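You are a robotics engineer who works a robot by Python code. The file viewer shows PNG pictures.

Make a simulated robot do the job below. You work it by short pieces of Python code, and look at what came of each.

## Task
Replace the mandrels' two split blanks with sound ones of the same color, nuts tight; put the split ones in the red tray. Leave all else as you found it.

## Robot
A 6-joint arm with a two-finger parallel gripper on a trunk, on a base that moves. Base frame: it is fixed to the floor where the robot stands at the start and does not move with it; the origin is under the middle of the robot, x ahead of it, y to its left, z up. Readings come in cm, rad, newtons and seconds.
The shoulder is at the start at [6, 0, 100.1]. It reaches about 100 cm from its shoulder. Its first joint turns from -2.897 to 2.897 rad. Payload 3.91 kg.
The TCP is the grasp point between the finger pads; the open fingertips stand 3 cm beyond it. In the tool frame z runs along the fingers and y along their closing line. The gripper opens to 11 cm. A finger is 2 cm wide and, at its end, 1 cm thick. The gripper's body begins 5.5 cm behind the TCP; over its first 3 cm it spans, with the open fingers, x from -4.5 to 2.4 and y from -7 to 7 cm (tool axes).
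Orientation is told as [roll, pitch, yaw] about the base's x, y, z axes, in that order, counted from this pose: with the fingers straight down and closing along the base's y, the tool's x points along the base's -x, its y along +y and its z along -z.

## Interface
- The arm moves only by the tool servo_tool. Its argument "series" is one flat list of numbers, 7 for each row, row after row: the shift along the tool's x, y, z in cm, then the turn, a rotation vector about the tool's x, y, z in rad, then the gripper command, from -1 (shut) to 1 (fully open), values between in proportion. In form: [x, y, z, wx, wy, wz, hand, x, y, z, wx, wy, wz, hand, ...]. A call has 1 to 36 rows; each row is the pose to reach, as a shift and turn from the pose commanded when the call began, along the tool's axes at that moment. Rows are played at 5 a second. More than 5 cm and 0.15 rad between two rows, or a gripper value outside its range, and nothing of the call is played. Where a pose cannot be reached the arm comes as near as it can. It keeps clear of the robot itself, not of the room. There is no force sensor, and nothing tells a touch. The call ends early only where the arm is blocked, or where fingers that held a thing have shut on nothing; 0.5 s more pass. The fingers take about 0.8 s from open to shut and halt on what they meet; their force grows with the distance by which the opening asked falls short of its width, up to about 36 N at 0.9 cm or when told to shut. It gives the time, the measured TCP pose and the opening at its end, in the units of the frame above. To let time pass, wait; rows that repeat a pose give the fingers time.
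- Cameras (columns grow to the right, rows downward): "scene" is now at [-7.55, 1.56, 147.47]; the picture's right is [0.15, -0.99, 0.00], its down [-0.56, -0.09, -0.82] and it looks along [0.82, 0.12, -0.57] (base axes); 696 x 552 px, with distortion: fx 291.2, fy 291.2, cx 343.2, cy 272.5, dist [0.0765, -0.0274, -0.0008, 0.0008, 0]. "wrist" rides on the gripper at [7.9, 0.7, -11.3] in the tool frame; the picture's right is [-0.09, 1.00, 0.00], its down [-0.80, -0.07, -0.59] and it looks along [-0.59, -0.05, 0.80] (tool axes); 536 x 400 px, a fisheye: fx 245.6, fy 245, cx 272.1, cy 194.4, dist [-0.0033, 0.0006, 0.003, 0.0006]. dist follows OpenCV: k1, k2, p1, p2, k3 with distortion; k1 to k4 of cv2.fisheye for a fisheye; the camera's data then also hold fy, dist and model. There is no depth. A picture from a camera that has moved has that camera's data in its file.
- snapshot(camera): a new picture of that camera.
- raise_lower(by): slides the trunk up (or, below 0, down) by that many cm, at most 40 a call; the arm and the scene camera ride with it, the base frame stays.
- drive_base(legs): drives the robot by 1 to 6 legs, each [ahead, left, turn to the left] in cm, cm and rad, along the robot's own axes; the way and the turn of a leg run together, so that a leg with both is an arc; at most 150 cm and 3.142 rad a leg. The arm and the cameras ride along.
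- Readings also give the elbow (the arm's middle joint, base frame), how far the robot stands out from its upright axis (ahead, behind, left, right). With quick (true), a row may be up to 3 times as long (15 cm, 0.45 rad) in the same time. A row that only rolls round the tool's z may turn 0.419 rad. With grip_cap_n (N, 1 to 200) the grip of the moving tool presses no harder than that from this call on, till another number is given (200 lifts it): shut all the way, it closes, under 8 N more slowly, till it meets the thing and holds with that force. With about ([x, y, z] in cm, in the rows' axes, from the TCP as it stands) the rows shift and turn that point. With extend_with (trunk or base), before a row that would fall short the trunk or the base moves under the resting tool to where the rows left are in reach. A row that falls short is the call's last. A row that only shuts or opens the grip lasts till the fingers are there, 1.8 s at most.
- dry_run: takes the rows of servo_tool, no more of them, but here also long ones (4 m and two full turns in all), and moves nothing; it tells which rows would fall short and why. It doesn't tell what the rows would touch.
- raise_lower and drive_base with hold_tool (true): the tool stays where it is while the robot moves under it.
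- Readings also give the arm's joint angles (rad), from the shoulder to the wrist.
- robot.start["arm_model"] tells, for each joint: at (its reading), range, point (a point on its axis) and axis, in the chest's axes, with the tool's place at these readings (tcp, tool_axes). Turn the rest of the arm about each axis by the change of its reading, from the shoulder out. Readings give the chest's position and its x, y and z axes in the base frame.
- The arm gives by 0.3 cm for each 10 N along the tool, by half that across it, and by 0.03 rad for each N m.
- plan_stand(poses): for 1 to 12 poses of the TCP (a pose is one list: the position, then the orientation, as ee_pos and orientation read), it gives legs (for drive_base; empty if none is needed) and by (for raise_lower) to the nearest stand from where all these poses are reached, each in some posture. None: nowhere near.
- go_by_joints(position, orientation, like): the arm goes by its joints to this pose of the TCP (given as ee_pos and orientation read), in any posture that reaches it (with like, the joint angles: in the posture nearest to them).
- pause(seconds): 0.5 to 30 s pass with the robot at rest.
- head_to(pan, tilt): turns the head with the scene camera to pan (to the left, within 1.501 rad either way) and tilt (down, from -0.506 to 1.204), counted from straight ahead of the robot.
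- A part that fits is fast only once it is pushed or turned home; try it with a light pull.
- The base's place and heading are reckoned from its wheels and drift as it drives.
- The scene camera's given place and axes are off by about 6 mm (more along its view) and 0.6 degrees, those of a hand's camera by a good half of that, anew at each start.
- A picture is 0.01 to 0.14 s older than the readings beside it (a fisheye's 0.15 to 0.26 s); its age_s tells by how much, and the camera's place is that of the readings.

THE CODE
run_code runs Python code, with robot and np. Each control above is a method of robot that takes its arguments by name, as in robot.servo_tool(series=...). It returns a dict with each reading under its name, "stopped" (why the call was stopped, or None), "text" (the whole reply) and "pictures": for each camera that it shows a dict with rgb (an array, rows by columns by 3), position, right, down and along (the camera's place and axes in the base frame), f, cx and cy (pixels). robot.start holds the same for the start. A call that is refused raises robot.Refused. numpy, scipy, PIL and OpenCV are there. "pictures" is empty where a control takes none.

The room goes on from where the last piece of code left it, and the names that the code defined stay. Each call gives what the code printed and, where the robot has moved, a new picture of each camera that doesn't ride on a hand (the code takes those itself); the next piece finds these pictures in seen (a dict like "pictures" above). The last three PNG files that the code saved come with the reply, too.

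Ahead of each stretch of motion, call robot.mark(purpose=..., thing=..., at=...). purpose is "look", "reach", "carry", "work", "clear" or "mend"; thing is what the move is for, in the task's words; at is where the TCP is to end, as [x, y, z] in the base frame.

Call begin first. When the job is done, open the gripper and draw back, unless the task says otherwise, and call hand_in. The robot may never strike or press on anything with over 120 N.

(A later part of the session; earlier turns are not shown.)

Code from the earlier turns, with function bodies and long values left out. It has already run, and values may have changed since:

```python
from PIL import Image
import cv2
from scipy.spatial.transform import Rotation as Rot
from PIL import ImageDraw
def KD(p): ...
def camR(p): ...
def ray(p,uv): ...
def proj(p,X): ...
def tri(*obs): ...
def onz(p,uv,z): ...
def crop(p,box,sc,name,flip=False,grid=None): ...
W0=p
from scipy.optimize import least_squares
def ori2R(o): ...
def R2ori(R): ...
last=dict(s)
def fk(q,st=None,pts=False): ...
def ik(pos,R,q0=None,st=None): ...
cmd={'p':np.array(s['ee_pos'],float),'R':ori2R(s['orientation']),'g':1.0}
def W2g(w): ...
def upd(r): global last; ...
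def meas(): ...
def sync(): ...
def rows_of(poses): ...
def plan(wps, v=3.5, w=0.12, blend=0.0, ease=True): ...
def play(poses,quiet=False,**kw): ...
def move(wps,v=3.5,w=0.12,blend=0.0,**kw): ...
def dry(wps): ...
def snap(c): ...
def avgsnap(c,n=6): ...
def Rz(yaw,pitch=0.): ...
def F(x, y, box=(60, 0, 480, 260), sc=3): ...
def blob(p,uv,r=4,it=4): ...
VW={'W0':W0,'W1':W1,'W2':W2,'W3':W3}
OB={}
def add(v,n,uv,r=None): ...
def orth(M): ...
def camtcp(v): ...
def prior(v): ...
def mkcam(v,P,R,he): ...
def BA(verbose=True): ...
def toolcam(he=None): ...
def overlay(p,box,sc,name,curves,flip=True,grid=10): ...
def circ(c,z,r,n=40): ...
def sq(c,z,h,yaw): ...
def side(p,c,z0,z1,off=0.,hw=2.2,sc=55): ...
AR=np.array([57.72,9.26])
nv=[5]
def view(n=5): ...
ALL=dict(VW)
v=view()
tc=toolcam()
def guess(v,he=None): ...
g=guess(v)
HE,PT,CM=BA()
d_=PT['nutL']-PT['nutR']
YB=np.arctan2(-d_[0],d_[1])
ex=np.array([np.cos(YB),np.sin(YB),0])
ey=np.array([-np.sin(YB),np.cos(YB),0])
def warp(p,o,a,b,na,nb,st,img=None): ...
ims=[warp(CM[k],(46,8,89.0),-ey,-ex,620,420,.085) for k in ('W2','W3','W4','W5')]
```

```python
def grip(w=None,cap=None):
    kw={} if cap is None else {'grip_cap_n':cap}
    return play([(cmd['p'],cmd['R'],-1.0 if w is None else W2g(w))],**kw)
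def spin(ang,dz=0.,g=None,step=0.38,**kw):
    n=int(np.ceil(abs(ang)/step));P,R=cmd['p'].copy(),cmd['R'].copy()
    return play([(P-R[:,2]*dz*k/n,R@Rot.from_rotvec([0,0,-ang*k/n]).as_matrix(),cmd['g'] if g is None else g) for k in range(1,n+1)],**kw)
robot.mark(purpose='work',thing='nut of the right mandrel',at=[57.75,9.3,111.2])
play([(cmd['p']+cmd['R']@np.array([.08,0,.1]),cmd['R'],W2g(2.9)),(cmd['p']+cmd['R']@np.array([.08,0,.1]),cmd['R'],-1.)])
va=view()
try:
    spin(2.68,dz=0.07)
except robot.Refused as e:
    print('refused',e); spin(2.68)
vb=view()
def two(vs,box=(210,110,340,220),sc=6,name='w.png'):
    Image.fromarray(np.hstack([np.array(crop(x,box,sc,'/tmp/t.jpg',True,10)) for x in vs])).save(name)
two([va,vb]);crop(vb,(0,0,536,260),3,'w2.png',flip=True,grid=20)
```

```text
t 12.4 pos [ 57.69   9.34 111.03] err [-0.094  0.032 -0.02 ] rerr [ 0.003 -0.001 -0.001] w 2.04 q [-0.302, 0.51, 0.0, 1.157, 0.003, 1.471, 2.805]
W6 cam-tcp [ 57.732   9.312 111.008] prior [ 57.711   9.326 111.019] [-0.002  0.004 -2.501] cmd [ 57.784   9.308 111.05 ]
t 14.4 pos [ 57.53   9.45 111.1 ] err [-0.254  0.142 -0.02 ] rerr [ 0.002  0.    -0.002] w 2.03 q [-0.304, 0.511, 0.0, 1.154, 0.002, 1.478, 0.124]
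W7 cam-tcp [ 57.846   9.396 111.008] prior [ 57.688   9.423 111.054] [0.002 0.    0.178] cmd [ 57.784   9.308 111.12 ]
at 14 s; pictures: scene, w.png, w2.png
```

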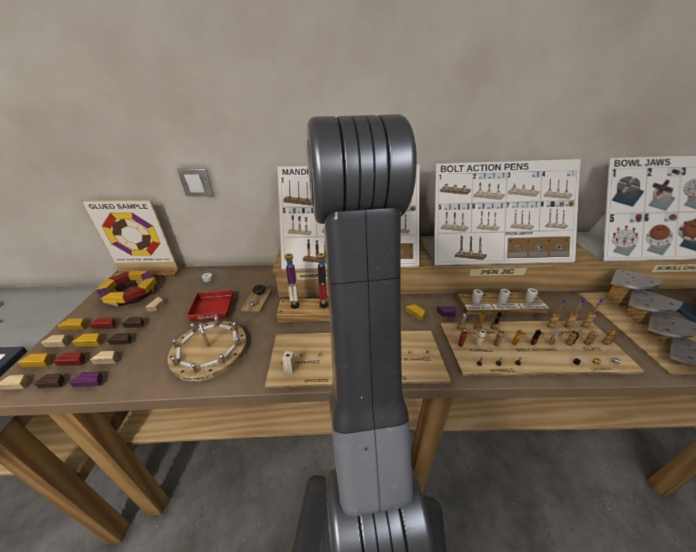

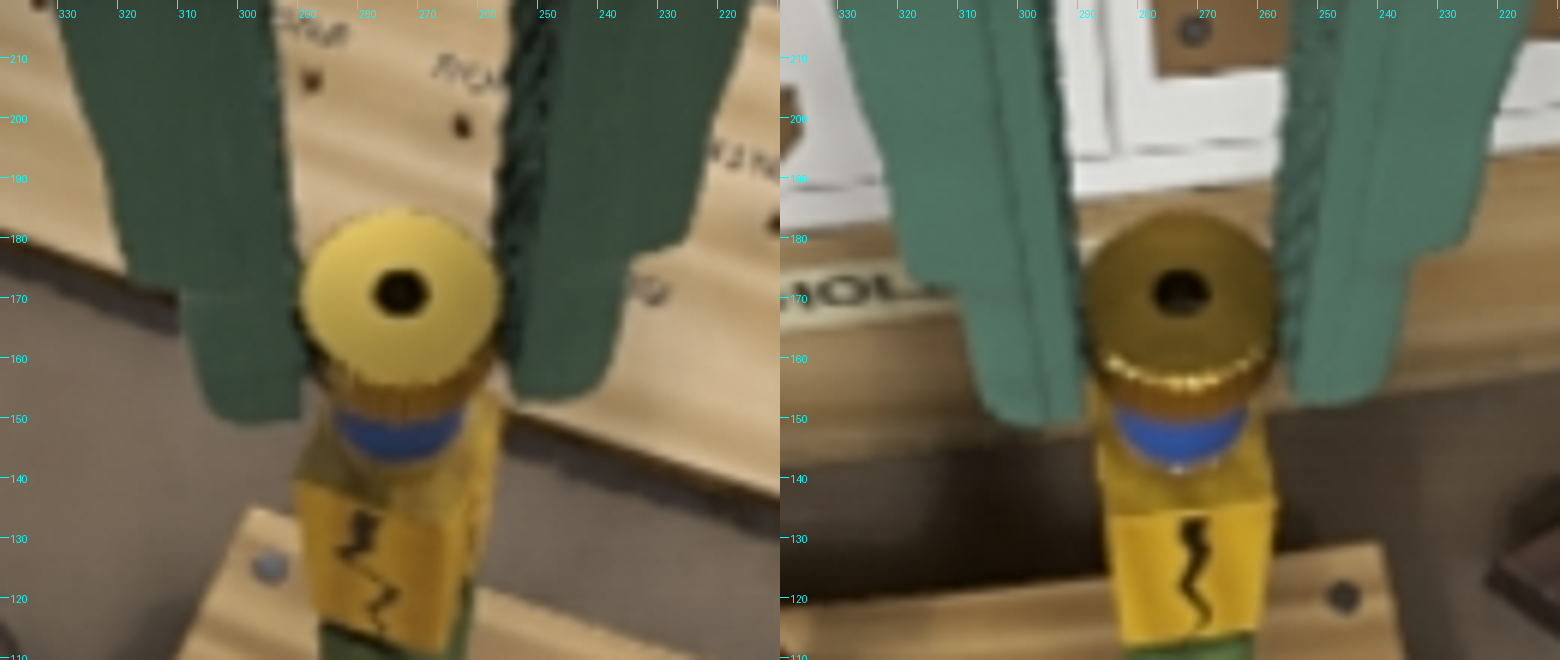

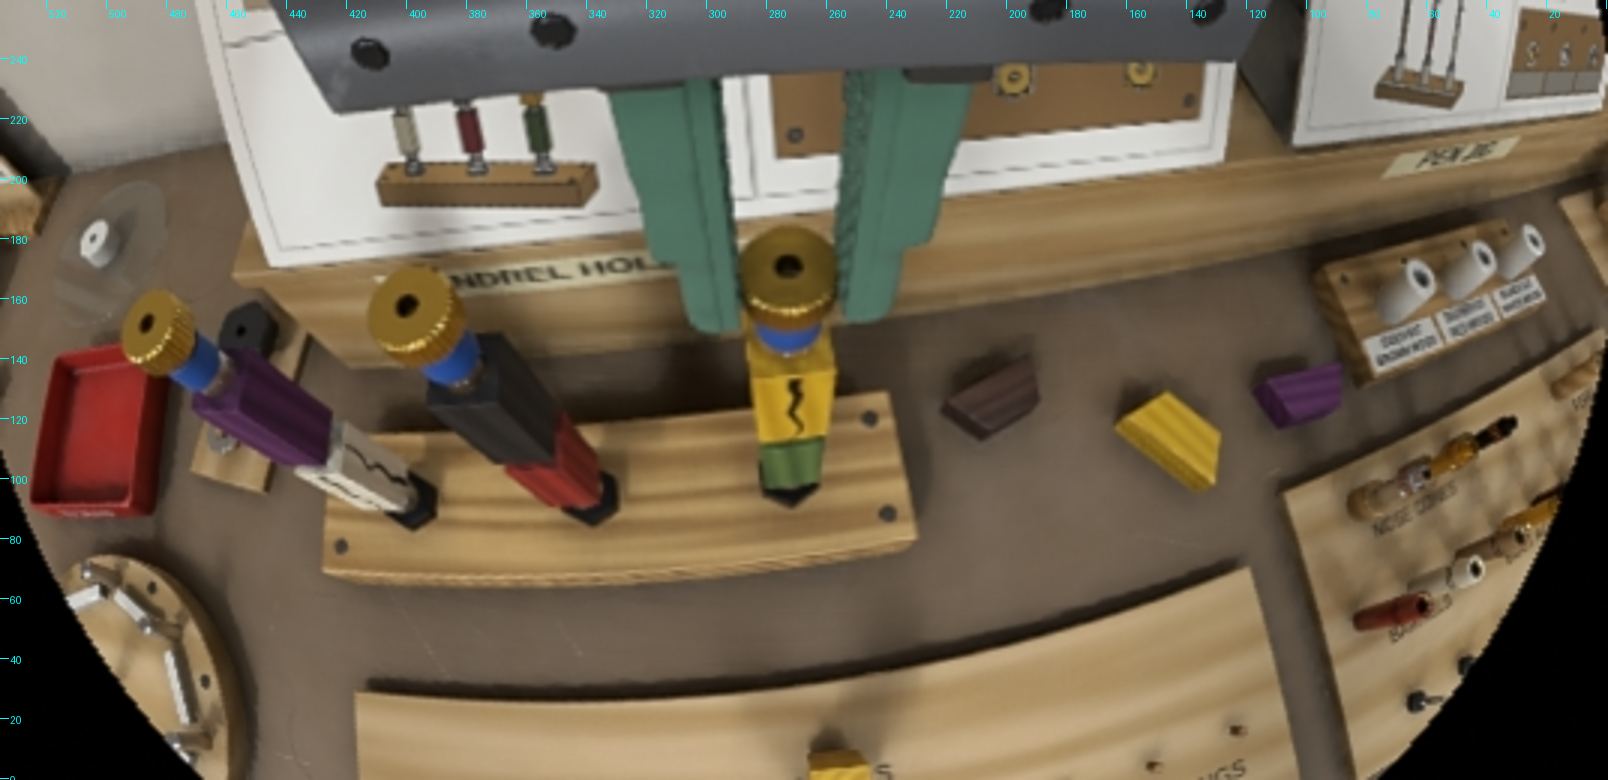

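```python
spin(2.95,dz=0.2)
vc=view()
two([vb,vc]);crop(vc,(0,0,536,260),3,'w2.png',flip=True,grid=20)
print(last['text'])
```

```text
t 16.5 pos [ 57.7    9.45 111.07] err [-0.084  0.142 -0.25 ] rerr [-0.002  0.005  0.   ] w 2.03 q [-0.302, 0.513, 0.0, 1.148, 0.0, 1.484, -2.829]
W8 cam-tcp [ 57.726   9.307 111.115] prior [ 57.713   9.378 111.092] [ 0.002 -0.005  3.131] cmd [ 57.784   9.308 111.32 ]
t: 16.5
ee_pos: [57.7, 9.45, 111.07]
orientation: [0.002, -0.005, 3.13]
width: 2.03
joint angles: [-0.302, 0.513, 0.0, 1.148, 0.0, 1.484, -2.829]
elbow: [21.82, 5.06, 140.1]
joints allow a turn about the tool's z of: [5.76, -0.175]
trunk travel left (down, up): [-41.6, 12.4]
robot x, y, heading: [0.26, 0.31, 0.003]
stands out: [68.1, 28.0, 28.0, 28.0]
chest position: [0.16, 0.0, 100.08]
chest axes: [[1.0, 0.0, -0.0009], [0.0, 1.0, -0.0004], [0.0009, 0.0004, 1.0]]
head pan, tilt: [0.152, 0.6]
at 16 s; pictures: scene, w.png, w2.png
```

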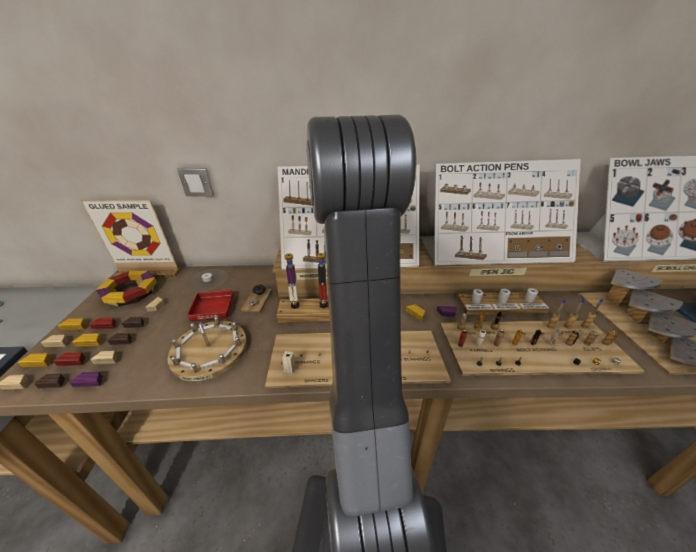

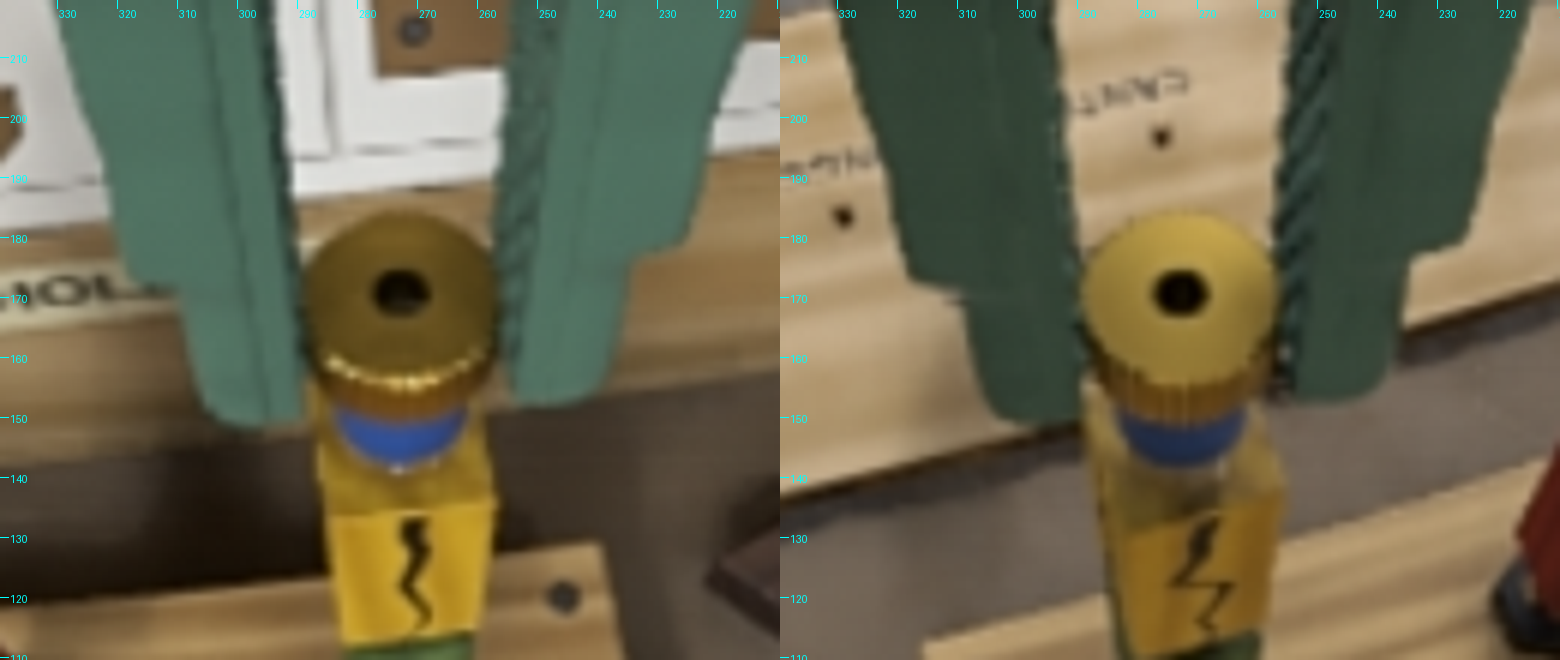

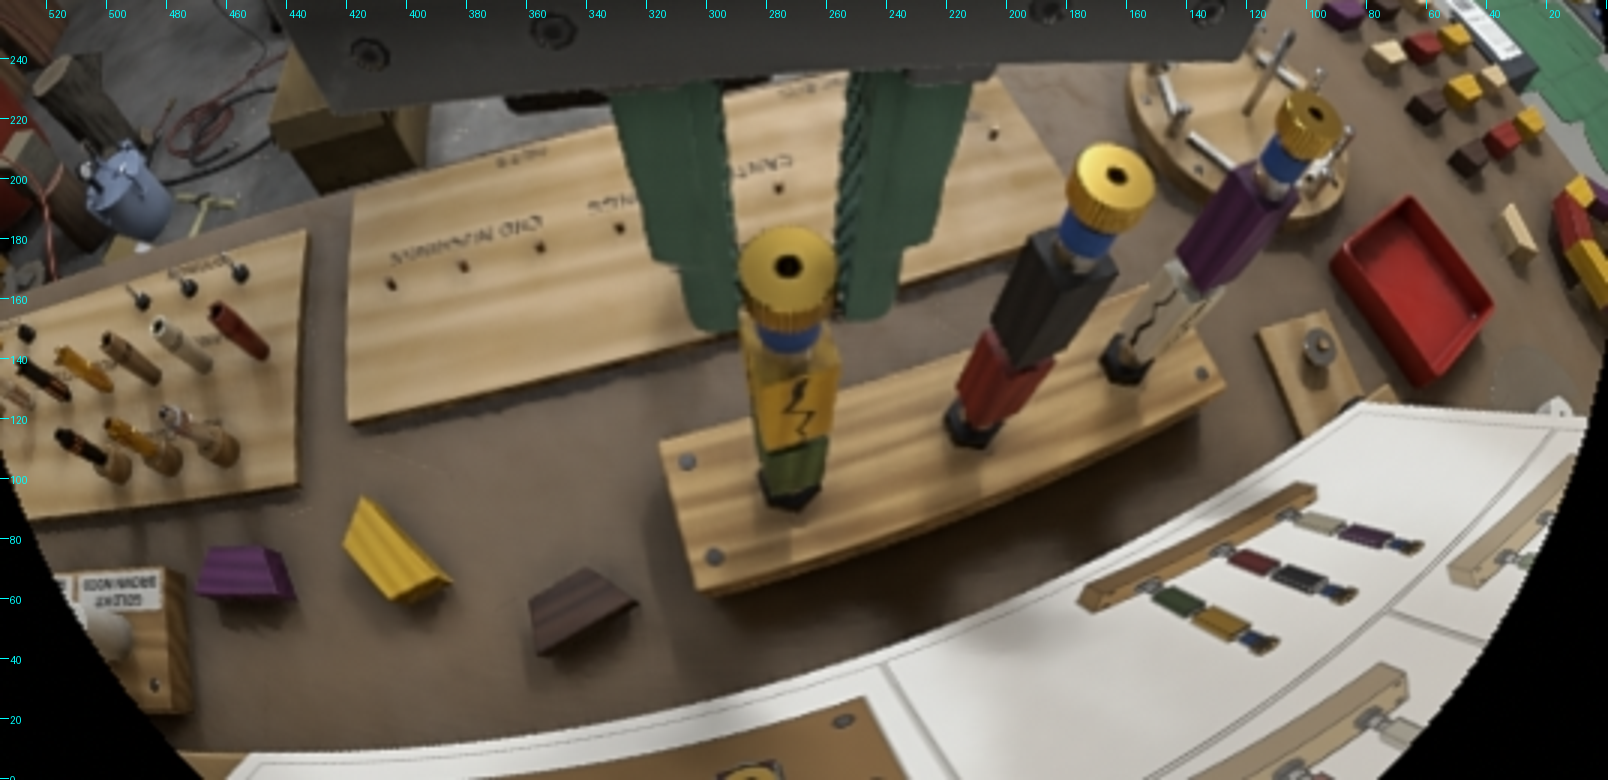

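```python
def auto(v,names,verbose=True):
    k=v['name'];VW[k]=v;g=guess(v)
    for n in names:
        uv=proj(g,PT[n]);d=np.linalg.norm(PT[n]-g['position'])
        rr={'nut':.3,'scB':.3,'scF':.3,'pin':.2,'whi':.37,'yel':.37}[n[:3]]*245/d+2.3
        add(k,n,uv,rr)
        if verbose: print(n,(np.array(OB[n][k])-uv).round(1),end='; ')
    print()
auto(va,['nutR','nutM','nutL','scBR','scFR','scBL','whi','pin0','pin1','pin2','pin5','pin6'])
auto(vb,['nutM','nutL','scBR','scFR','scFL','pin6'])
auto(vc,['nutM','nutL','scBR','scFR','scBL','pin0','pin3','pin5','pin6','pin7','pin8'])
HE,PT,CM=BA()
for k in('W5','W6','W7','W8'): print(k,CM[k]['P'],R2ori(CM[k]['R']), CM[k]['P']+CM[k]['R']@(CM['W6']['R'].T@(PT['nutR']-CM['W6']['P'])))
print(CM['W6']['R'].T@(PT['nutR']-CM['W6']['P']))
```

```text
nutR [-0.   0.5]; nutM [-0.   1.2]; nutL [-0.1  1.4]; scBR [0.3 0.1]; scFR [0.  0.1]; scBL [-0.1  0.8]; whi [0.5 0.5]; pin0 [0.2 0.8]; pin1 [0.7 0.4]; pin2 [0.5 0.5]; pin5 [0.6 0.3]; pin6 [0.7 0.3]; 
nutM [ 3.9 -5.4]; nutL [-7.6 -3.1]; scBR [2.  0.8]; scFR [1.  1.4]; scFL [0.8 0.4]; Traceback (most recent call last):
  File "code19", line 11, in <module>
    auto(vb,['nutM','nutL','scBR','scFR','scFL','pin6'])
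    ~~~~^^^^^^^^^^^^^^^^^^^^^^^^^^^^^^^^^^^^^^^^^^^^^^^^
  File "code19", line 7, in auto
    add(k,n,uv,rr)
    ~~~^^^^^^^^^^^
  File "code10", line 16, in add
    if r: uv=blob(VW[v],uv,r)
             ~~~~^^^^^^^^^^^^
  File "code10", line 7, in blob
    yy,xx=np.mgrid[max(int(v-r-2),0):int(v+r+3),int(u-r-2):int(u+r+3)]
          ~~~~~~~~^^^^^^^^^^^^^^^^^^^^^^^^^^^^^^^^^^^^^^^^^^^^^^^^^^^^
ValueError: negative dimensions are not allowed
at 16 s; pictures: none, as the robot has not moved
```

```python
from scipy.ndimage import gaussian_filter
def peak(m):
    i,j=np.unravel_index(np.argmax(m),m.shape)
    if i in(0,m.shape[0]-1) or j in (0,m.shape[1]-1): return None
    di=.5*(m[i-1,j]-m[i+1,j])/(m[i-1,j]-2*m[i,j]+m[i+1,j]);dj=.5*(m[i,j-1]-m[i,j+1])/(m[i,j-1]-2*m[i,j]+m[i,j+1])
    return i+di-(m.shape[0]-1)/2,j+dj-(m.shape[1]-1)/2,m[i,j]
def disc(g,X,r,ro,srch=.5,a=None,b=None,sign=1):
    a=ex if a is None else a;b=ey if b is None else b
    st=.025;n=int(ro/st);m=int(srch/st)
    im=warp(g,X,a,b,2*(n+m)+1,2*(n+m)+1,st,g['rgb'][...,:2].astype(np.float32).mean(2))
    yy,xx=np.mgrid[-n:n+1,-n:n+1]*st;d=np.hypot(xx,yy)
    bl=np.linalg.norm(X-g['position'])/245*.9/st
    T=(sign*gaussian_filter((d>r).astype(np.float32),bl)).astype(np.float32)
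    mm=cv2.matchTemplate(im,T,cv2.TM_CCOEFF_NORMED,mask=(d<=ro).astype(np.float32));mm=np.nan_to_num(mm,nan=-1,posinf=-1,neginf=-1)
    pk=peak(mm)
    if pk is None: return None,0
    return proj(g,X+pk[1]*st*a+pk[0]*st*b),pk[2]
SZ={'nut':(.29,.7),'scB':(.3,.75),'scF':(.3,.75),'pin':(.22,.8),'whi':(.37,.8),'yel':(.37,.8)}
def auto(v,names,verbose=True,thr=.8):
    k=v['name'];VW[k]=v;g=CM[k] if k in CM else guess(v)
    for n in names:
        uv,sc=disc(g,PT[n],*SZ[n[:3]],srch=.6)
        OB[n].pop(k,None)
        if sc>thr: OB[n][k]=tuple(uv)
        if verbose: print(n,None if uv is None else (uv-proj(g,PT[n])).round(1),round(float(sc),2),end='; ')
    if verbose:print()
for k in ('W2','W3','W4','W5'):
    VW[k]['name']=k;auto(VW[k],[n for n in OB if k in OB[n]],thr=.7)
auto(va,['nutR','nutM','nutL','scBR','scFR','scBL','whi','pin0','pin1','pin2','pin5','pin6'])
auto(vb,['nutM','nutL','scBR','scFR','scFL','pin6','pin7','pin8'])
auto(vc,['nutM','nutL','scBR','scFR','scBL','pin0','pin3','pin5','pin6','pin7','pin8'])
HE,PT,CM=BA()
for k in('W5','W6','W7','W8'): print(k,CM[k]['P'],R2ori(CM[k]['R']), CM[k]['P']+CM[k]['R']@(CM['W6']['R'].T@(PT['nutR']-CM['W6']['P'])))
print(CM['W6']['R'].T@(PT['nutR']-CM['W6']['P']))
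```

```text
nutL [0.2 0. ] 0.99; nutM [0.1 0.1] 0.99; scBL [ 0.1 -0.1] 0.91; scFL [-0.  0.] 0.96; scFR [-0.1  0. ] 0.94; yel [-0.1 -0.1] 0.98; whi [-0.2  0.1] 0.95; pin2 [-0.1 -0.3] 0.82; pin3 [-0.1 -0.5] 0.73; pin4 [ 0.3 -0.2] 0.67; pin5 [-0.  -0.1] 0.87; pin6 [-0.4 -0.3] 0.79; 
nutM [-0.  -0.1] 0.96; scFR [ 0.1 -0.1] 0.95; yel [0.1 0.1] 0.98; whi [-0.1 -0. ] 0.97; nutR [0.  0.2] 0.99; scBR [-0.1  0.1] 0.92; pin2 [ 0.2 -0.1] 0.9; pin3 [-0.1  0.1] 0.87; pin4 [-0.2  0.1] 0.92; pin5 [ 0. -0.] 0.96; pin0 [ 0.1 -0. ] 0.87; pin1 [-0.1 -0. ] 0.92; pin8 [-0.1  0.2] 0.82; 
nutL [ 0.  -0.2] 0.98; nutM [0.2 0.1] 0.98; scBL [ 0.1 -0.2] 0.87; scFR [0.1 0.2] 0.89; yel [0.4 0.1] 0.82; whi [-0.2 -0.2] 0.97; nutR [-0.   0.2] 0.97; scBR [0.2 0.4] 0.86; pin2 [-0.2 -0.1] 0.91; pin5 [-0.2  0.1] 0.96; pin6 [-0.1  0. ] 0.95; pin0 [-0.3  0. ] 0.95; pin1 [-0.1  0. ] 0.92; pin7 [0.1 0.2] 0.93; 
nutL [-0.   0.1] 0.98; nutM [0.  0.1] 0.99; scBL [-0.   0.1] 0.86; scFR [ 0. -0.] 0.86; whi [ 0.1 -0.2] 0.98; nutR [-0.1 -0.2] 0.96; scBR [0.2 0.1] 0.86; pin2 [ 0.2 -0. ] 0.91; pin5 [ 0.3 -0.1] 0.95; pin6 [ 0.2 -0.1] 0.93; pin0 [-0.   0.1] 0.92; pin1 [ 0.2 -0.2] 0.97; 
nutR [0.  0.5] 0.96; nutM [-0.1  1.2] 0.99; nutL [-0.1  1.4] 0.98; scBR [0.4 0.2] 0.85; scFR [0.1 0.2] 0.85; scBL [-0.2  0.9] 0.86; whi [0.5 0.5] 0.98; pin0 [0.2 0.8] 0.93; pin1 [0.7 0.4] 0.94; pin2 [0.5 0.6] 0.91; pin5 [0.7 0.2] 0.93; pin6 [0.6 0.2] 0.91; 
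nutM [ 3.9 -5.4] 0.99; nutL None 0.0; scBR [1.8 0.7] 0.91; scFR [1.1 1.5] 0.9; scFL None 0.0; pin6 [ 0.7 -0.7] 0.0; pin7 [ 2.5 -0.5] 0.26; pin8 None 0.0; 
nutM [1.5 2.6] 0.96; nutL [3.1 3.6] 0.99; scBR [-0.1 -0.5] 0.84; scFR [ 0.2 -0.6] 0.85; scBL [1.3 3. ] 0.88; pin0 [3.1 1.3] 0.9; pin3 [2.9 0.1] 0.95; pin5 [ 2.6 -1.5] 0.95; pin6 [ 2.6 -1.9] 0.95; pin7 [ 2.9 -2.6] 0.89; pin8 [ 2.4 -3. ] 0.87; 
rms 0.811236541030276 he [-0.107 -0.159 -0.087 -0.002  0.001 -0.   ] sd [0.081 0.06  0.211 0.001 0.002 0.003]
[[-0.001  0.013 -0.005  0.     0.     0.   ]
 [-0.019 -0.001  0.013 -0.    -0.    -0.001]
 [-0.006 -0.003 -0.143 -0.001 -0.001  0.001]
 [ 0.014  0.089 -0.072 -0.002 -0.002  0.002]
 [-0.024  0.055  0.001  0.001 -0.001  0.011]
 [-0.022 -0.086  0.198  0.     0.001  0.001]
 [ 0.016 -0.001 -0.017  0.    -0.    -0.   ]
 [ 0.065 -0.04   0.065  0.001  0.005 -0.004]
 [-0.018 -0.023 -0.005  0.001  0.001 -0.015]]
nutL [ 54.517  26.025 109.171] [0.062 0.088 0.2  ]
nutM [ 56.048  17.728 109.142] [0.048 0.061 0.203]
scBL [56.087 30.388 91.292] [0.075 0.113 0.224]
scFL [51.737 29.597 91.145] [0.15  0.11  0.367]
scFR [56.328  5.144 91.307] [0.059 0.06  0.267]
yel [44.702  6.875 94.21 ] [0.07  0.068 0.237]
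whi [34.297 21.524 94.229] [0.1   0.074 0.223]
nutR [ 57.653   9.401 109.234] [0.055 0.053 0.216]
scBR [60.694  6.048 91.631] [0.065 0.062 0.299]
pin2 [39.56  15.41  89.328] [0.124 0.091 0.294]
pin3 [40.449 10.853 89.193] [0.131 0.122 0.295]
pin4 [41.288  6.381 89.207] [0.18  0.215 0.37 ]
pin5 [42.104  1.808 89.272] [0.133 0.12  0.297]
pin6 [42.863 -2.792 89.155] [0.147 0.153 0.312]
pin0 [37.839 24.426 89.267] [0.126 0.105 0.245]
pin1 [38.706 19.938 89.295] [0.156 0.107 0.27 ]
pin8 [ 44.594 -11.996  89.132] [0.198 0.291 0.397]
pin7 [43.743 -7.342 89.214] [0.212 0.233 0.374]
W5 [ 57.679   9.241 111.316] [-0.002  0.005 -2.501] [ 57.606   9.318 109.548]
W6 [ 57.727   9.325 111.002] [-0.002  0.004 -2.501] [ 57.653   9.401 109.234]
W7 [ 57.753   9.383 111.119] [0.004 0.005 0.174] [ 57.781   9.292 109.35 ]
W8 [ 57.695   9.355 111.087] [ 0.001 -0.005  3.116] [ 57.667   9.456 109.319]
[-0.021 -0.101  1.768]
at 16 s; pictures: none, as the robot has not moved
```

```python
auto(vb,['nutM','nutL','scBR','scFR','scFL'])
def Fc(x,y): return F(x,y,(0,0,536,260),3)
add('W7','pin6',Fc(1236,730),3.5);add('W7','pin5',Fc(1154,767),3.5)
print([ (n,proj(CM['W7'],PT[n]).round(1)) for n in('nutL','scFL','pin5','pin6','pin7','pin8')],Fc(1236,730),Fc(1154,767),Fc(146,323),Fc(341,546))
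def resid():
    for k in VW:
        print(k,{n:tuple((np.array(OB[n][k])-proj(CM[k],PT[n])).round(1).tolist()) for n in PT if k in OB[n]})
resid()
```

```text
nutM [ 0.1 -0.6] 0.99; nutL [ 2.8 -4.2] 1.0; scBR [0.3 0.1] 0.91; scFR [-0.3  1.2] 0.9; scFL None 0.0; 
[('nutL', array([483.7, 155.8])), ('scFL', array([420.1,  82.3])), ('pin5', array([222.3, -18.5])), ('pin6', array([187.1, -11. ])), ('pin7', array([154.7,  -1.1])), ('pin8', array([125.6,   9.9]))] (123.5, 16.166666666666657) (150.83333333333331, 3.833333333333343) (486.8333333333333, 151.83333333333331) (421.8333333333333, 77.5)
W0 {'whi': (-0.1, 0.3), 'pin2': (-0.2, 0.0), 'pin0': (-0.1, -0.2)}
W1 {'nutL': (-0.1, -1.4), 'scBL': (-0.0, -0.0), 'scFL': (-0.0, -0.0), 'yel': (0.3, 0.3), 'whi': (-0.1, 0.2), 'pin3': (-0.1, 0.2), 'pin4': (-0.0, 0.0), 'pin5': (0.2, 0.1), 'pin6': (0.2, 0.3), 'pin0': (0.0, 0.1), 'pin1': (-0.0, 0.1), 'pin8': (0.5, -0.1), 'pin7': (0.3, -0.0)}
W2 {'nutL': (0.2, 0.1), 'nutM': (0.0, 0.3), 'scBL': (0.2, -0.0), 'scFL': (0.0, -0.0), 'scFR': (-0.4, -0.5), 'yel': (0.0, -0.1), 'whi': (-0.3, 0.2), 'pin2': (-0.0, -0.1), 'pin3': (0.3, -0.3), 'pin5': (0.1, -0.1), 'pin6': (-0.1, -0.2)}
W3 {'nutM': (0.3, 0.0), 'scFR': (-0.0, -0.1), 'yel': (0.0, -0.1), 'whi': (-0.2, -0.1), 'nutR': (-0.1, 0.4), 'scBR': (-0.3, -0.1), 'pin2': (0.2, -0.2), 'pin3': (0.1, -0.2), 'pin4': (0.0, -0.0), 'pin5': (0.0, -0.1), 'pin0': (0.2, -0.2), 'pin1': (-0.2, -0.1), 'pin8': (-0.4, -0.0)}
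W4 {'nutL': (-0.1, -0.2), 'nutM': (0.2, -0.0), 'scBL': (0.1, -0.2), 'scFR': (-0.0, 0.2), 'yel': (0.1, 0.1), 'whi': (-0.1, -0.2), 'nutR': (-0.0, 0.1), 'scBR': (0.0, 0.2), 'pin2': (-0.2, -0.0), 'pin5': (-0.3, 0.1), 'pin6': (-0.2, -0.1), 'pin0': (-0.2, -0.1), 'pin1': (-0.2, 0.1), 'pin7': (-0.6, 0.1)}
W5 {'nutL': (0.0, 0.0), 'nutM': (0.1, 0.0), 'scBL': (0.0, -0.0), 'scFR': (-0.1, 0.1), 'whi': (0.1, -0.2), 'nutR': (-0.1, -0.2), 'scBR': (-0.0, 0.1), 'pin2': (0.0, 0.0), 'pin5': (-0.1, 0.1), 'pin6': (-0.2, -0.1), 'pin0': (-0.1, -0.0), 'pin1': (0.1, -0.1)}
W6 {'nutL': (-0.1, 0.0), 'nutM': (0.0, 0.1), 'scBL': (0.0, 0.0), 'scFR': (-0.1, 0.1), 'whi': (0.0, -0.1), 'nutR': (-0.0, -0.1), 'scBR': (0.1, 0.0), 'pin2': (0.1, 0.2), 'pin5': (-0.0, 0.1), 'pin6': (-0.1, 0.1), 'pin0': (-0.1, 0.1), 'pin1': (0.3, -0.1)}
W7 {'nutL': (2.8, -4.2), 'nutM': (0.1, -0.6), 'scFR': (-0.3, 1.2), 'scBR': (0.3, 0.1), 'pin5': (-70.7, 22.7), 'pin6': (-63.4, 27.0)}
W8 {'nutL': (0.5, 0.1), 'nutM': (-0.6, -0.0), 'scBL': (0.2, 0.3), 'scFR': (-0.2, -0.1), 'scBR': (0.1, -0.2), 'pin3': (0.4, 0.2), 'pin5': (0.4, -0.3), 'pin6': (0.4, -0.3), 'pin0': (0.5, 0.1), 'pin8': (0.2, -0.1), 'pin7': (0.4, -0.3)}
at 16 s; pictures: none, as the robot has not moved
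```

```python
OB['pin5'].pop('W7');OB['pin6'].pop('W7')
add('W7','pin8',Fc(1236,730),3.5);add('W7','pin7',Fc(1154,767));add('W7','scFL',Fc(341,546),4)
HE,PT,CM=BA();resid()
for k in('W5','W6','W7','W8'): print(k,CM[k]['P'],R2ori(CM[k]['R']), CM[k]['P']+CM[k]['R']@(CM['W6']['R'].T@(PT['nutR']-CM['W6']['P'])))
print(CM['W6']['R'].T@(PT['nutR']-CM['W6']['P']))
```

```text
rms 1.3025698237756633 he [-0.048 -0.082 -0.038  0.001 -0.001 -0.   ] sd [0.074 0.056 0.207 0.001 0.002 0.003]
[[-0.002  0.015 -0.007  0.     0.     0.   ]
 [-0.008  0.     0.009  0.    -0.    -0.   ]
 [-0.02  -0.008 -0.092 -0.001 -0.001  0.001]
 [ 0.033  0.047 -0.068 -0.001 -0.001  0.002]
 [-0.022  0.058  0.026  0.001 -0.001  0.011]
 [-0.026 -0.082  0.22   0.     0.001  0.001]
 [ 0.011  0.004  0.002  0.    -0.     0.   ]
 [ 0.036 -0.028 -0.037 -0.     0.002 -0.034]
 [-0.001 -0.011  0.018  0.     0.001 -0.016]]
nutL [ 54.521  26.07  109.124] [0.061 0.085 0.194]
nutM [ 56.108  17.713 109.146] [0.046 0.056 0.195]
scBL [56.083 30.398 91.276] [0.073 0.106 0.214]
scFL [51.614 29.588 91.336] [0.092 0.102 0.225]
scFR [56.32   5.143 91.268] [0.052 0.056 0.246]
yel [44.702  6.865 94.223] [0.069 0.068 0.227]
whi [34.291 21.525 94.267] [0.097 0.073 0.212]
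nutR [ 57.697   9.385 109.201] [0.052 0.051 0.209]
scBR [60.677  5.991 91.399] [0.059 0.059 0.266]
pin2 [39.558 15.407 89.374] [0.124 0.09  0.283]
pin3 [40.448 10.848 89.233] [0.131 0.121 0.286]
pin4 [41.291  6.386 89.275] [0.179 0.213 0.363]
pin5 [42.109  1.808 89.313] [0.132 0.119 0.287]
pin6 [42.875 -2.787 89.201] [0.147 0.151 0.303]
pin0 [37.839 24.425 89.315] [0.126 0.103 0.236]
pin1 [38.708 19.936 89.345] [0.155 0.106 0.263]
pin8 [ 44.753 -11.854  89.29 ] [0.167 0.262 0.384]
pin7 [43.881 -7.314 89.363] [0.167 0.204 0.359]
W0 {'whi': (-0.1, 0.3), 'pin2': (-0.3, 0.1), 'pin0': (-0.2, -0.2)}
W1 {'nutL': (-0.2, -1.1), 'scBL': (-0.1, 0.2), 'scFL': (0.3, -0.4), 'yel': (0.3, 0.4), 'whi': (-0.0, 0.2), 'pin3': (-0.1, 0.2), 'pin4': (-0.0, 0.0), 'pin5': (0.2, 0.2), 'pin6': (0.1, 0.4), 'pin0': (0.1, 0.1), 'pin1': (-0.0, 0.1), 'pin8': (-0.1, -0.3), 'pin7': (-0.2, -0.3)}
W2 {'nutL': (0.3, 0.3), 'nutM': (0.0, -0.2), 'scBL': (0.1, -0.0), 'scFL': (0.2, 0.2), 'scFR': (-0.4, -0.3), 'yel': (-0.1, -0.0), 'whi': (-0.3, 0.1), 'pin2': (-0.1, -0.2), 'pin3': (0.2, -0.3), 'pin5': (-0.0, -0.1), 'pin6': (-0.3, -0.1)}
W3 {'nutM': (0.1, -0.0), 'scFR': (-0.0, -0.0), 'yel': (0.0, -0.1), 'whi': (-0.1, -0.1), 'nutR': (-0.0, 0.3), 'scBR': (-0.1, 0.0), 'pin2': (0.2, -0.1), 'pin3': (0.0, -0.2), 'pin4': (0.0, -0.0), 'pin5': (-0.1, -0.1), 'pin0': (0.3, -0.2), 'pin1': (-0.1, -0.1), 'pin8': (-1.0, 0.2)}
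W4 {'nutL': (0.0, -0.2), 'nutM': (0.1, 0.0), 'scBL': (0.1, -0.2), 'scFR': (0.0, 0.2), 'yel': (0.1, 0.1), 'whi': (-0.1, -0.1), 'nutR': (-0.0, 0.1), 'scBR': (-0.0, 0.2), 'pin2': (-0.2, -0.1), 'pin5': (-0.3, 0.1), 'pin6': (-0.3, -0.1), 'pin0': (-0.2, -0.0), 'pin1': (-0.2, 0.1), 'pin7': (-1.0, 0.2)}
W5 {'nutL': (0.1, -0.0), 'nutM': (0.1, 0.1), 'scBL': (-0.0, -0.0), 'scFR': (-0.0, 0.1), 'whi': (0.0, -0.2), 'nutR': (-0.1, -0.1), 'scBR': (-0.1, 0.0), 'pin2': (0.0, -0.0), 'pin5': (-0.1, 0.0), 'pin6': (-0.2, -0.1), 'pin0': (-0.1, -0.0), 'pin1': (0.1, -0.1)}
W6 {'nutL': (-0.0, -0.1), 'nutM': (-0.0, 0.1), 'scBL': (0.0, 0.0), 'scFR': (-0.1, 0.1), 'whi': (-0.0, -0.1), 'nutR': (0.0, -0.1), 'scBR': (0.1, -0.0), 'pin2': (0.1, 0.1), 'pin5': (-0.0, 0.1), 'pin6': (-0.1, 0.1), 'pin0': (-0.1, 0.1), 'pin1': (0.3, -0.1)}
W7 {'nutL': (0.4, -0.2), 'nutM': (-0.1, -0.0), 'scFL': (-0.0, -0.2), 'scFR': (0.1, 0.4), 'scBR': (-0.0, 0.1), 'pin8': (0.5, 0.9), 'pin7': (-0.2, 0.6)}
W8 {'nutL': (0.4, 0.1), 'nutM': (-0.3, 0.0), 'scBL': (0.2, 0.2), 'scFR': (-0.1, -0.2), 'scBR': (-0.1, -0.2), 'pin3': (0.4, 0.1), 'pin5': (0.4, -0.4), 'pin6': (0.4, -0.4), 'pin0': (0.5, 0.1), 'pin8': (0.4, 0.2), 'pin7': (0.2, -0.0)}
W5 [ 57.675   9.245 111.339] [-0.002  0.005 -2.501] [ 57.652   9.301 109.519]
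W6 [ 57.722   9.33  111.021] [-0.002  0.004 -2.501] [ 57.697   9.385 109.201]
W7 [ 57.724   9.395 111.017] [0.002 0.002 0.144] [ 57.722   9.343 109.197]
W8 [ 57.712   9.368 111.11 ] [ 0.002 -0.006  3.115] [ 57.708   9.42  109.29 ]
[ 0.006 -0.055  1.82 ]
at 16 s; pictures: none, as the robot has not moved
```

```python
ps=[robot.snapshot(camera='wrist') for _ in range(3)]
print([(x['taken'],x['pictures']['wrist']['age_s']) for x in ps],vc['age_s'])
vd=view()
auto(vd,['nutM','nutL','scBR','scFR','scBL','pin0','pin3','pin5','pin6','pin7','pin8'])
print({n:(np.array(OB[n]['W9'])-OB[n]['W8']).round(2) for n in OB if 'W9' in OB[n]})
```

```text
[('', 0.192), ('', 0.192), ('', 0.192)] 0.192
W9 cam-tcp [ 57.726   9.307 111.115] prior [ 57.713   9.378 111.092] [ 0.002 -0.005  3.131] cmd [ 57.784   9.308 111.32 ]
nutM [0.6 1.2] 0.95; nutL [2.2 1.9] 0.99; scBR [-0.6 -0.8] 0.84; scFR [-0.  -0.9] 0.85; scBL [1.  1.9] 0.88; pin0 [2.4 0.6] 0.9; pin3 [ 2.  -0.2] 0.95; pin5 [ 1.8 -1.4] 0.95; pin6 [ 1.7 -1.7] 0.95; pin7 [ 1.5 -1.6] 0.89; pin8 [ 1.6 -1.7] 0.87; 
{'nutL': array([-0.,  0.]), 'nutM': array([0., 0.]), 'scBL': array([ 0.02, -0.01]), 'scFR': array([0.  , 0.01]), 'scBR': array([-0.03, -0.01]), 'pin3': array([0.  , 0.01]), 'pin5': array([-0.02, -0.01]), 'pin6': array([-0., -0.]), 'pin0': array([ 0.02, -0.03]), 'pin8': array([-0.01,  0.03]), 'pin7': array([-0.01, -0.  ])}
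at 16 s; pictures: none, as the robot has not moved
```

```python
def drop(k):
    VW.pop(k,None)
    for n in OB: OB[n].pop(k,None)
drop('W9')
print(upd(robot.pause(seconds=0.5))['text'])
vd=view()
auto(vd,['nutM','nutL','scBR','scFR','scBL','pin0','pin3','pin5','pin6','pin7','pin8'])
print({n:(np.array(OB[n]['W10'])-OB[n]['W8']).round(2) for n in OB if 'W10' in OB[n]})
```

```text
t: 17.0
ee_pos: [57.7, 9.45, 111.07]
orientation: [0.002, -0.004, 3.137]
width: 2.03
joint angles: [-0.304, 0.513, 0.0, 1.148, 0.0, 1.484, -2.831]
elbow: [21.82, 5.06, 140.1]
trunk travel left (down, up): [-41.6, 12.4]
robot x, y, heading: [0.26, 0.31, 0.003]
stands out: [68.1, 28.0, 28.0, 28.0]
chest position: [0.16, -0.01, 100.08]
chest axes: [[1.0, 0.0, -0.0009], [0.0, 1.0, -0.0003], [0.0009, 0.0003, 1.0]]
head pan, tilt: [0.152, 0.6]
W10 cam-tcp [ 57.865   9.33  111.085] prior [ 57.782   9.39  111.078] [ 0.002 -0.004  3.137] cmd [ 57.784   9.308 111.32 ]
nutM [-1.1 -1.6] 0.96; nutL [-0.5 -1.7] 0.99; scBR [-0.  -0.6] 0.85; scFR [-0.1 -0.6] 0.87; scBL [-0.1 -0.9] 0.87; pin0 [-0.3 -0.7] 0.93; pin3 [-0.2 -0.4] 0.93; pin5 [-0.1 -0.3] 0.93; pin6 [-0.2 -0.4] 0.94; pin7 [-0.3  0.1] 0.93; pin8 [-0.2  0.5] 0.91; 
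{'nutL': array([-2.96, -3.61]), 'nutM': array([-1.61, -2.33]), 'scBL': array([-1.29, -2.88]), 'scFR': array([-0.12,  1.15]), 'scBR': array([0.74, 1.02]), 'pin3': array([-2.73,  0.35]), 'pin5': array([-2.4,  1.8]), 'pin6': array([-2.44,  2.18]), 'pin0': array([-3.33, -1.17]), 'pin8': array([-2.41,  3.38]), 'pin7': array([-2.34,  2.72])}
at 17 s; pictures: scene
```

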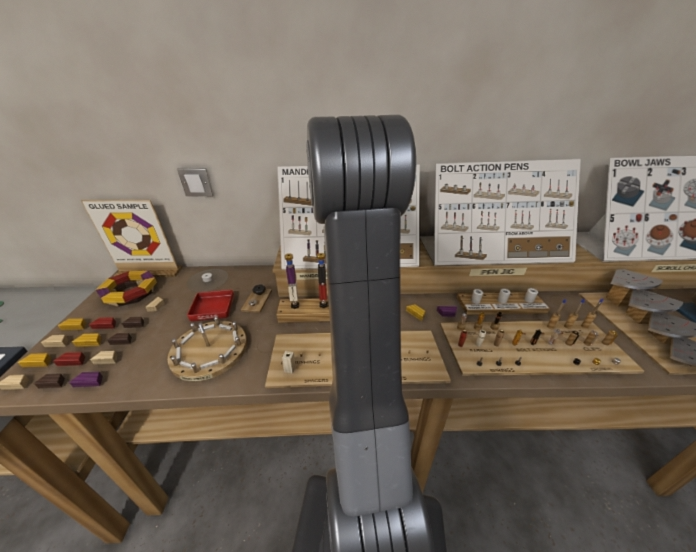

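```python
def stroke(back,fwd,z_grip,z_end,wopen=3.0,step=0.39,P=None):
    P=cmd['p'].copy() if P is None else np.array([P[0],P[1],cmd['p'][2]]);R=cmd['R'].copy();z0=P[2];ps=[]
    def at(z,a,g): ps.append((np.array([P[0],P[1],z]),R@Rot.from_rotvec([0,0,-a]).as_matrix(),g))
    ps.append((cmd['p'].copy(),R,W2g(wopen)))
    n=int(np.ceil(abs(back)/step))
    for k in range(1,n+1): at(z0+(z_grip-z0)*k/n,back*k/n,W2g(wopen))
    at(z_grip,back,-1.)
    n=int(np.ceil(abs(fwd)/step))
    for k in range(1,n+1): at(z_grip+(z_end-z_grip)*k/n,back+fwd*k/n,-1.)
    return play(ps)
def still(n=5):
    upd(robot.pause(seconds=0.5));v=view(n);v['still']=True;return v
vd['still']=True;va['still']=True;W0['still']=True
stroke(-5.63,5.63,111.17,111.5)
ve=view()
two([vd,ve])
```

```text
t 25.3 pos [ 57.79   9.4  111.28] err [ 0.006  0.092 -0.22 ] rerr [-0.002  0.003  0.009] w 2.01 q [-0.304, 0.511, 0.0, 1.147, 0.0, 1.485, -2.833]
W11 cam-tcp [ 57.783   9.371 111.288] prior [ 57.786   9.385 111.284] [ 0.001 -0.003  3.138] cmd [ 57.784   9.308 111.5  ]
at 25 s; pictures: scene, w.png
```

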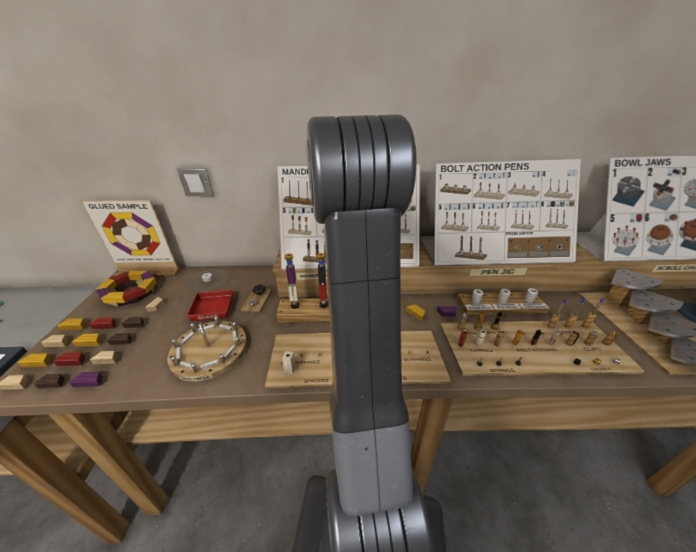

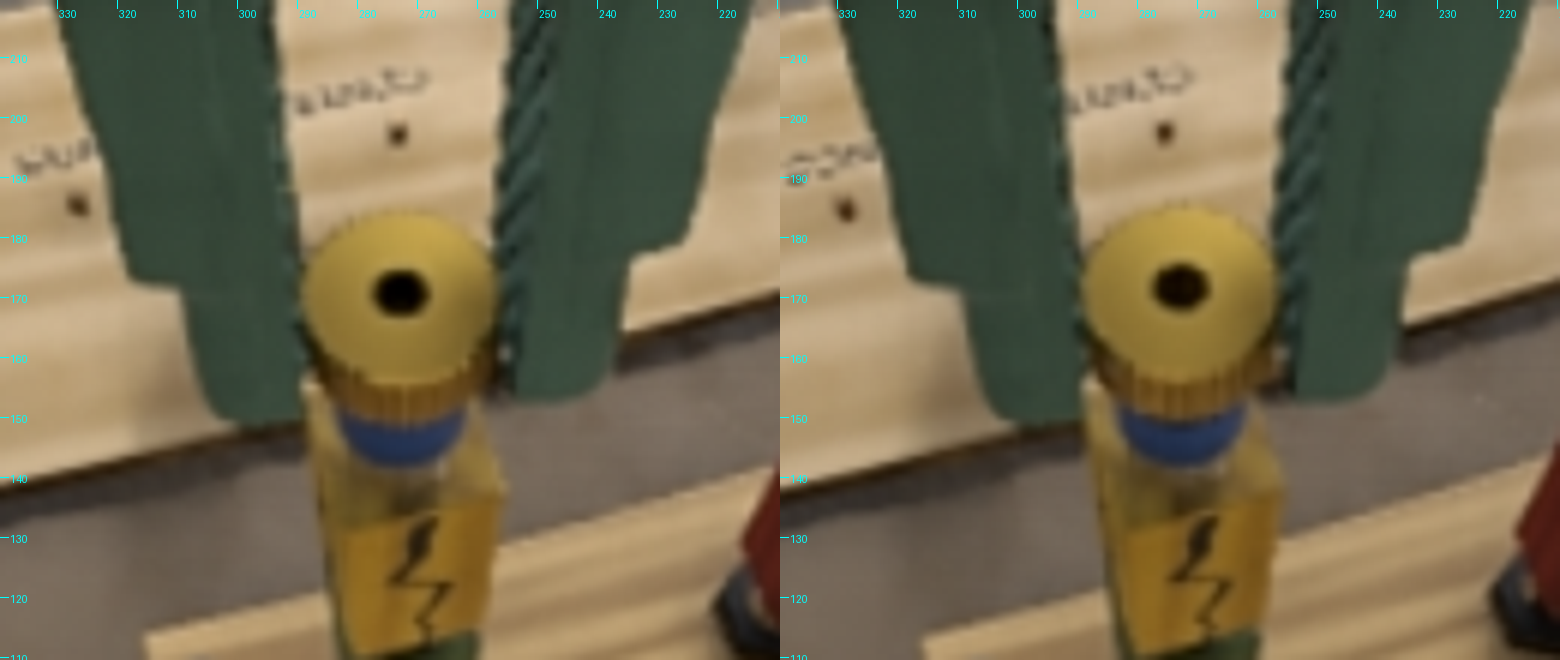

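```python
def psig(v): return (np.array([.06,.06,.06,.0017,.0017,.002]) if v.get('still') else np.array([.2,.2,.2,.004,.004,.03]))
def BA(verbose=True):
    vs=list(VW);ns=[n for n in OB if len(OB[n])>1]
    pr=[prior(VW[v]) for v in vs];SG=np.array([psig(VW[v]) for v in vs])
    for k in ('W7','W8'):
        if k in vs: SG[vs.index(k),:3]=.06
    X0=np.array([PT[n] if n in PT else tri(*[(VW[v],uv) for v,uv in OB[n].items()])[0] for n in ns])
    by={v:[(j,OB[n][v],.8 if v in('W0','W1') else .5 if n.startswith('pin') else .2) for j,n in enumerate(ns) if v in OB[n]] for v in vs}
    def un(x):
        he=x[:6];d=x[6:6+6*len(vs)].reshape(-1,6);X=x[6+6*len(vs):].reshape(-1,3)
        return he,d,X,{v:mkcam(VW[v],pr[i][0]+d[i,:3],Rot.from_rotvec(d[i,3:]).as_matrix()@pr[i][1],he) for i,v in enumerate(vs)}
    def f(x):
        he,d,X,C=un(x);r=[he[:3]/.25,he[3:]/.004,(d/SG).ravel()]
        for v in vs:
            if by[v]:
                j,uv,sg=zip(*by[v]); r.append(((proj(C[v],X[list(j)]).reshape(-1,2)-np.array(uv))/np.array(sg)[:,None]).ravel())
        return np.concatenate(r)
    o=least_squares(f,np.r_[HE,np.zeros(6*len(vs)),X0.ravel()],loss='soft_l1',f_scale=2,x_scale='jac')
    he,d,X,C=un(o.x);sd=np.sqrt(np.diag(np.linalg.inv(o.jac.T@o.jac)))
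    print('rms',np.sqrt(np.mean(o.fun**2)),'he',he,'sd',sd[:6])
    if verbose:
        print(d)
        for n,x,e in zip(ns,X,sd[6+6*len(vs):].reshape(-1,3)):print(n,x,e)
    return he,dict(zip(ns,X)),C
HE,PT,CM=BA()
FIX=['nutM','nutL','scBR','scFR','scBL','scFL']+['pin%d'%i for i in range(9)]+['whi','yel']
def loc(v,names=None,verbose=True):
    g=guess(v);P0,R0_=prior(v);SG=psig(v)
    for it,(sr,th_) in enumerate(((.7,.85),(.3,.8))):
        ob=[]
        for n in (names or FIX):
            uv=proj(g,PT[n])
            if not(8<uv[0]<528 and 6<uv[1]<232) or np.hypot(uv[0]-272,uv[1]-194)>268: continue
            u,sc=disc(g,PT[n],*SZ[n[:3]],srch=sr)
            if sc>th_: ob.append((n,u,.6 if n[:3]=='pin' else .2))
        if not ob: print('no landmarks');return g
        X=np.array([PT[o[0]] for o in ob]);U=np.array([o[1] for o in ob]);sg=np.array([o[2] for o in ob])[:,None]
        mk=lambda d: mkcam(v,P0+d[:3],Rot.from_rotvec(d[3:]).as_matrix()@R0_,HE)
        o=least_squares(lambda d:np.r_[d/SG,((proj(mk(d),X).reshape(-1,2)-U)/sg).ravel()],np.zeros(6),loss='soft_l1',f_scale=1.5,x_scale=SG)
        g=mk(o.x)
    g['ob']=ob
    if verbose: print('loc',v['name'],g['P'],R2ori(g['R']),'d',o.x,'sd',np.sqrt(np.diag(np.linalg.inv(o.jac.T@o.jac)))[:3],{a[0]:round(float(np.linalg.norm(proj(g,PT[a[0]])-a[1])),1) for a in ob})
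    return g
for x in (va,vd,ve):
    g=loc(x);u,sc=disc(g,np.array([57.7,9.37,109.3]),.29,.7);o,d=ray(g,u)
    t=np.dot(PT['nutR'][:2]-o[:2],d[:2])/np.dot(d[:2],d[:2]);print('  nut top',o+t*d,'cmd z',x['cmd'][0][2])
```

```text
rms 0.32732321146007787 he [-0.017 -0.035  0.005  0.002 -0.002 -0.001] sd [0.06  0.047 0.226 0.001 0.002 0.002]
[[ 0.001  0.007 -0.001  0.    -0.     0.   ]
 [-0.007  0.012  0.033  0.001 -0.    -0.001]
 [-0.016 -0.022 -0.154 -0.001 -0.002  0.002]
 [ 0.037  0.077 -0.143 -0.001 -0.     0.003]
 [-0.001  0.116  0.017 -0.    -0.001  0.012]
 [-0.005 -0.035  0.227 -0.001  0.001  0.001]
 [ 0.022  0.05  -0.009 -0.001 -0.    -0.   ]
 [ 0.018 -0.022 -0.056 -0.002  0.004 -0.042]
 [ 0.013 -0.018  0.026  0.001  0.001 -0.021]
 [-0.06  -0.027  0.04   0.001 -0.     0.   ]]
nutL [ 54.564  26.082 109.083] [0.055 0.079 0.223]
nutM [ 56.13   17.741 109.086] [0.039 0.048 0.223]
scBL [56.104 30.374 91.287] [0.067 0.096 0.24 ]
scFL [51.693 29.56  91.293] [0.078 0.092 0.246]
scFR [56.313  5.139 91.234] [0.047 0.051 0.262]
yel [44.75   6.872 94.246] [0.063 0.056 0.25 ]
whi [34.361 21.497 94.321] [0.098 0.071 0.245]
nutR [ 57.719   9.399 109.12 ] [0.041 0.041 0.229]
scBR [60.662  5.962 91.251] [0.054 0.053 0.266]
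pin2 [39.611 15.395 89.437] [0.092 0.065 0.272]
pin3 [40.499 10.871 89.319] [0.096 0.069 0.275]
pin4 [41.327  6.376 89.306] [0.131 0.134 0.352]
pin5 [42.157  1.835 89.395] [0.097 0.083 0.285]
pin6 [42.913 -2.75  89.264] [0.107 0.106 0.296]
pin0 [37.891 24.407 89.375] [0.103 0.082 0.257]
pin1 [38.73  19.909 89.37 ] [0.124 0.078 0.276]
pin8 [ 44.675 -11.75   89.39 ] [0.128 0.188 0.344]
pin7 [43.802 -7.263 89.365] [0.128 0.149 0.337]
loc W6 [ 57.736   9.372 111.012] [-0.002  0.004 -2.501] d [ 0.025  0.047 -0.007 -0.    -0.    -0.   ] sd [0.018 0.016 0.019] {'nutM': 0.1, 'nutL': 0.0, 'scBR': 0.1, 'scFR': 0.1, 'scBL': 0.1, 'pin0': 0.1, 'pin1': 0.2, 'pin2': 0.1, 'pin3': 0.4, 'pin5': 0.0, 'pin6': 0.1, 'whi': 0.1}
  nut top [ 57.722   9.394 109.119] cmd z 111.05000000000001
loc W10 [ 57.723   9.363 111.119] [ 0.001 -0.004  3.137] d [-0.06  -0.027  0.041  0.001 -0.     0.   ] sd [0.021 0.023 0.02 ] {'nutM': 0.1, 'nutL': 0.1, 'scBR': 0.1, 'scFR': 0.0, 'scBL': 0.0, 'pin0': 0.1, 'pin3': 0.1, 'pin5': 0.2, 'pin6': 0.1, 'pin7': 0.1, 'pin8': 0.2}
  nut top [ 57.717   9.373 109.233] cmd z 111.32000000000001
loc W11 [ 57.793   9.349 111.222] [ 0.001 -0.003  3.116] d [ 0.006 -0.037 -0.061  0.    -0.001 -0.022] sd [0.026 0.027 0.021] {'nutM': 0.0, 'nutL': 0.1, 'scBR': 0.0, 'scFR': 0.1, 'scBL': 0.1, 'pin0': 0.1, 'pin3': 0.5, 'pin5': 0.3, 'pin6': 0.2, 'pin7': 0.2, 'pin8': 0.3}
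  nut top [ 57.716   9.365 109.332] cmd z 111.5
at 25 s; pictures: none, as the robot has not moved
```

```python
def nuttop(v,axis,zg,names=None):
    g=loc(v,names,verbose=False);u,sc=disc(g,np.array([axis[0],axis[1],zg]),.29,.7);o,d=ray(g,u)
    t=np.dot(axis[:2]-o[:2],d[:2])/np.dot(d[:2],d[:2]);X=o+t*d
    print('  nut top',X,'tcp',g['P'],'pull',round(v['cmd'][0][2]-g['P'][2],3),'uv',u);return X[2],v['cmd'][0][2]-g['P'][2],g
AR=PT['nutR'][:2].copy();AL=PT['nutL'][:2].copy()
zt=109.33;nst=2
for i in range(2):
    stroke(-5.63,5.63,zt+2.0,zt+2.32,P=(57.74,9.33));nst+=1
    v=view(3);z2,pull,g=nuttop(v,AR,zt+.15)
    free=(z2-zt>.2) or pull<.12 or z2-zt<.04;zt=z2
    if free:break
print(nst,free)
two([ve,v])
```

```text
t 33.4 pos [ 57.82   9.41 111.49] err [ 0.08  0.08 -0.16] rerr [ 0.002  0.003 -0.002] w 2.01 q [-0.302, 0.51, 0.0, 1.145, 0.002, 1.487, -2.827]
W12 cam-tcp [ 57.819   9.281 111.401] prior [ 57.819   9.346 111.446] [-0.002 -0.003  3.13 ] cmd [ 57.74   9.33 111.65]
  nut top [ 57.714   9.354 109.439] tcp [ 57.791   9.349 111.379] pull 0.271 uv [272.898 171.083]
t 41.3 pos [ 57.72   9.37 111.51] err [-0.02   0.04  -0.249] rerr [-0.    -0.002  0.004] w 2.0 q [-0.304, 0.508, 0.0, 1.147, 0.0, 1.485, -2.831]
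W13 cam-tcp [ 57.819   9.342 111.409] prior [ 57.769   9.356 111.46 ] [0.001 0.002 3.134] cmd [ 57.74    9.33  111.759]
  nut top [ 57.716   9.365 109.591] tcp [ 57.793   9.356 111.469] pull 0.29 uv [272.848 171.592]
4 False
at 41 s; pictures: scene, w.png
```

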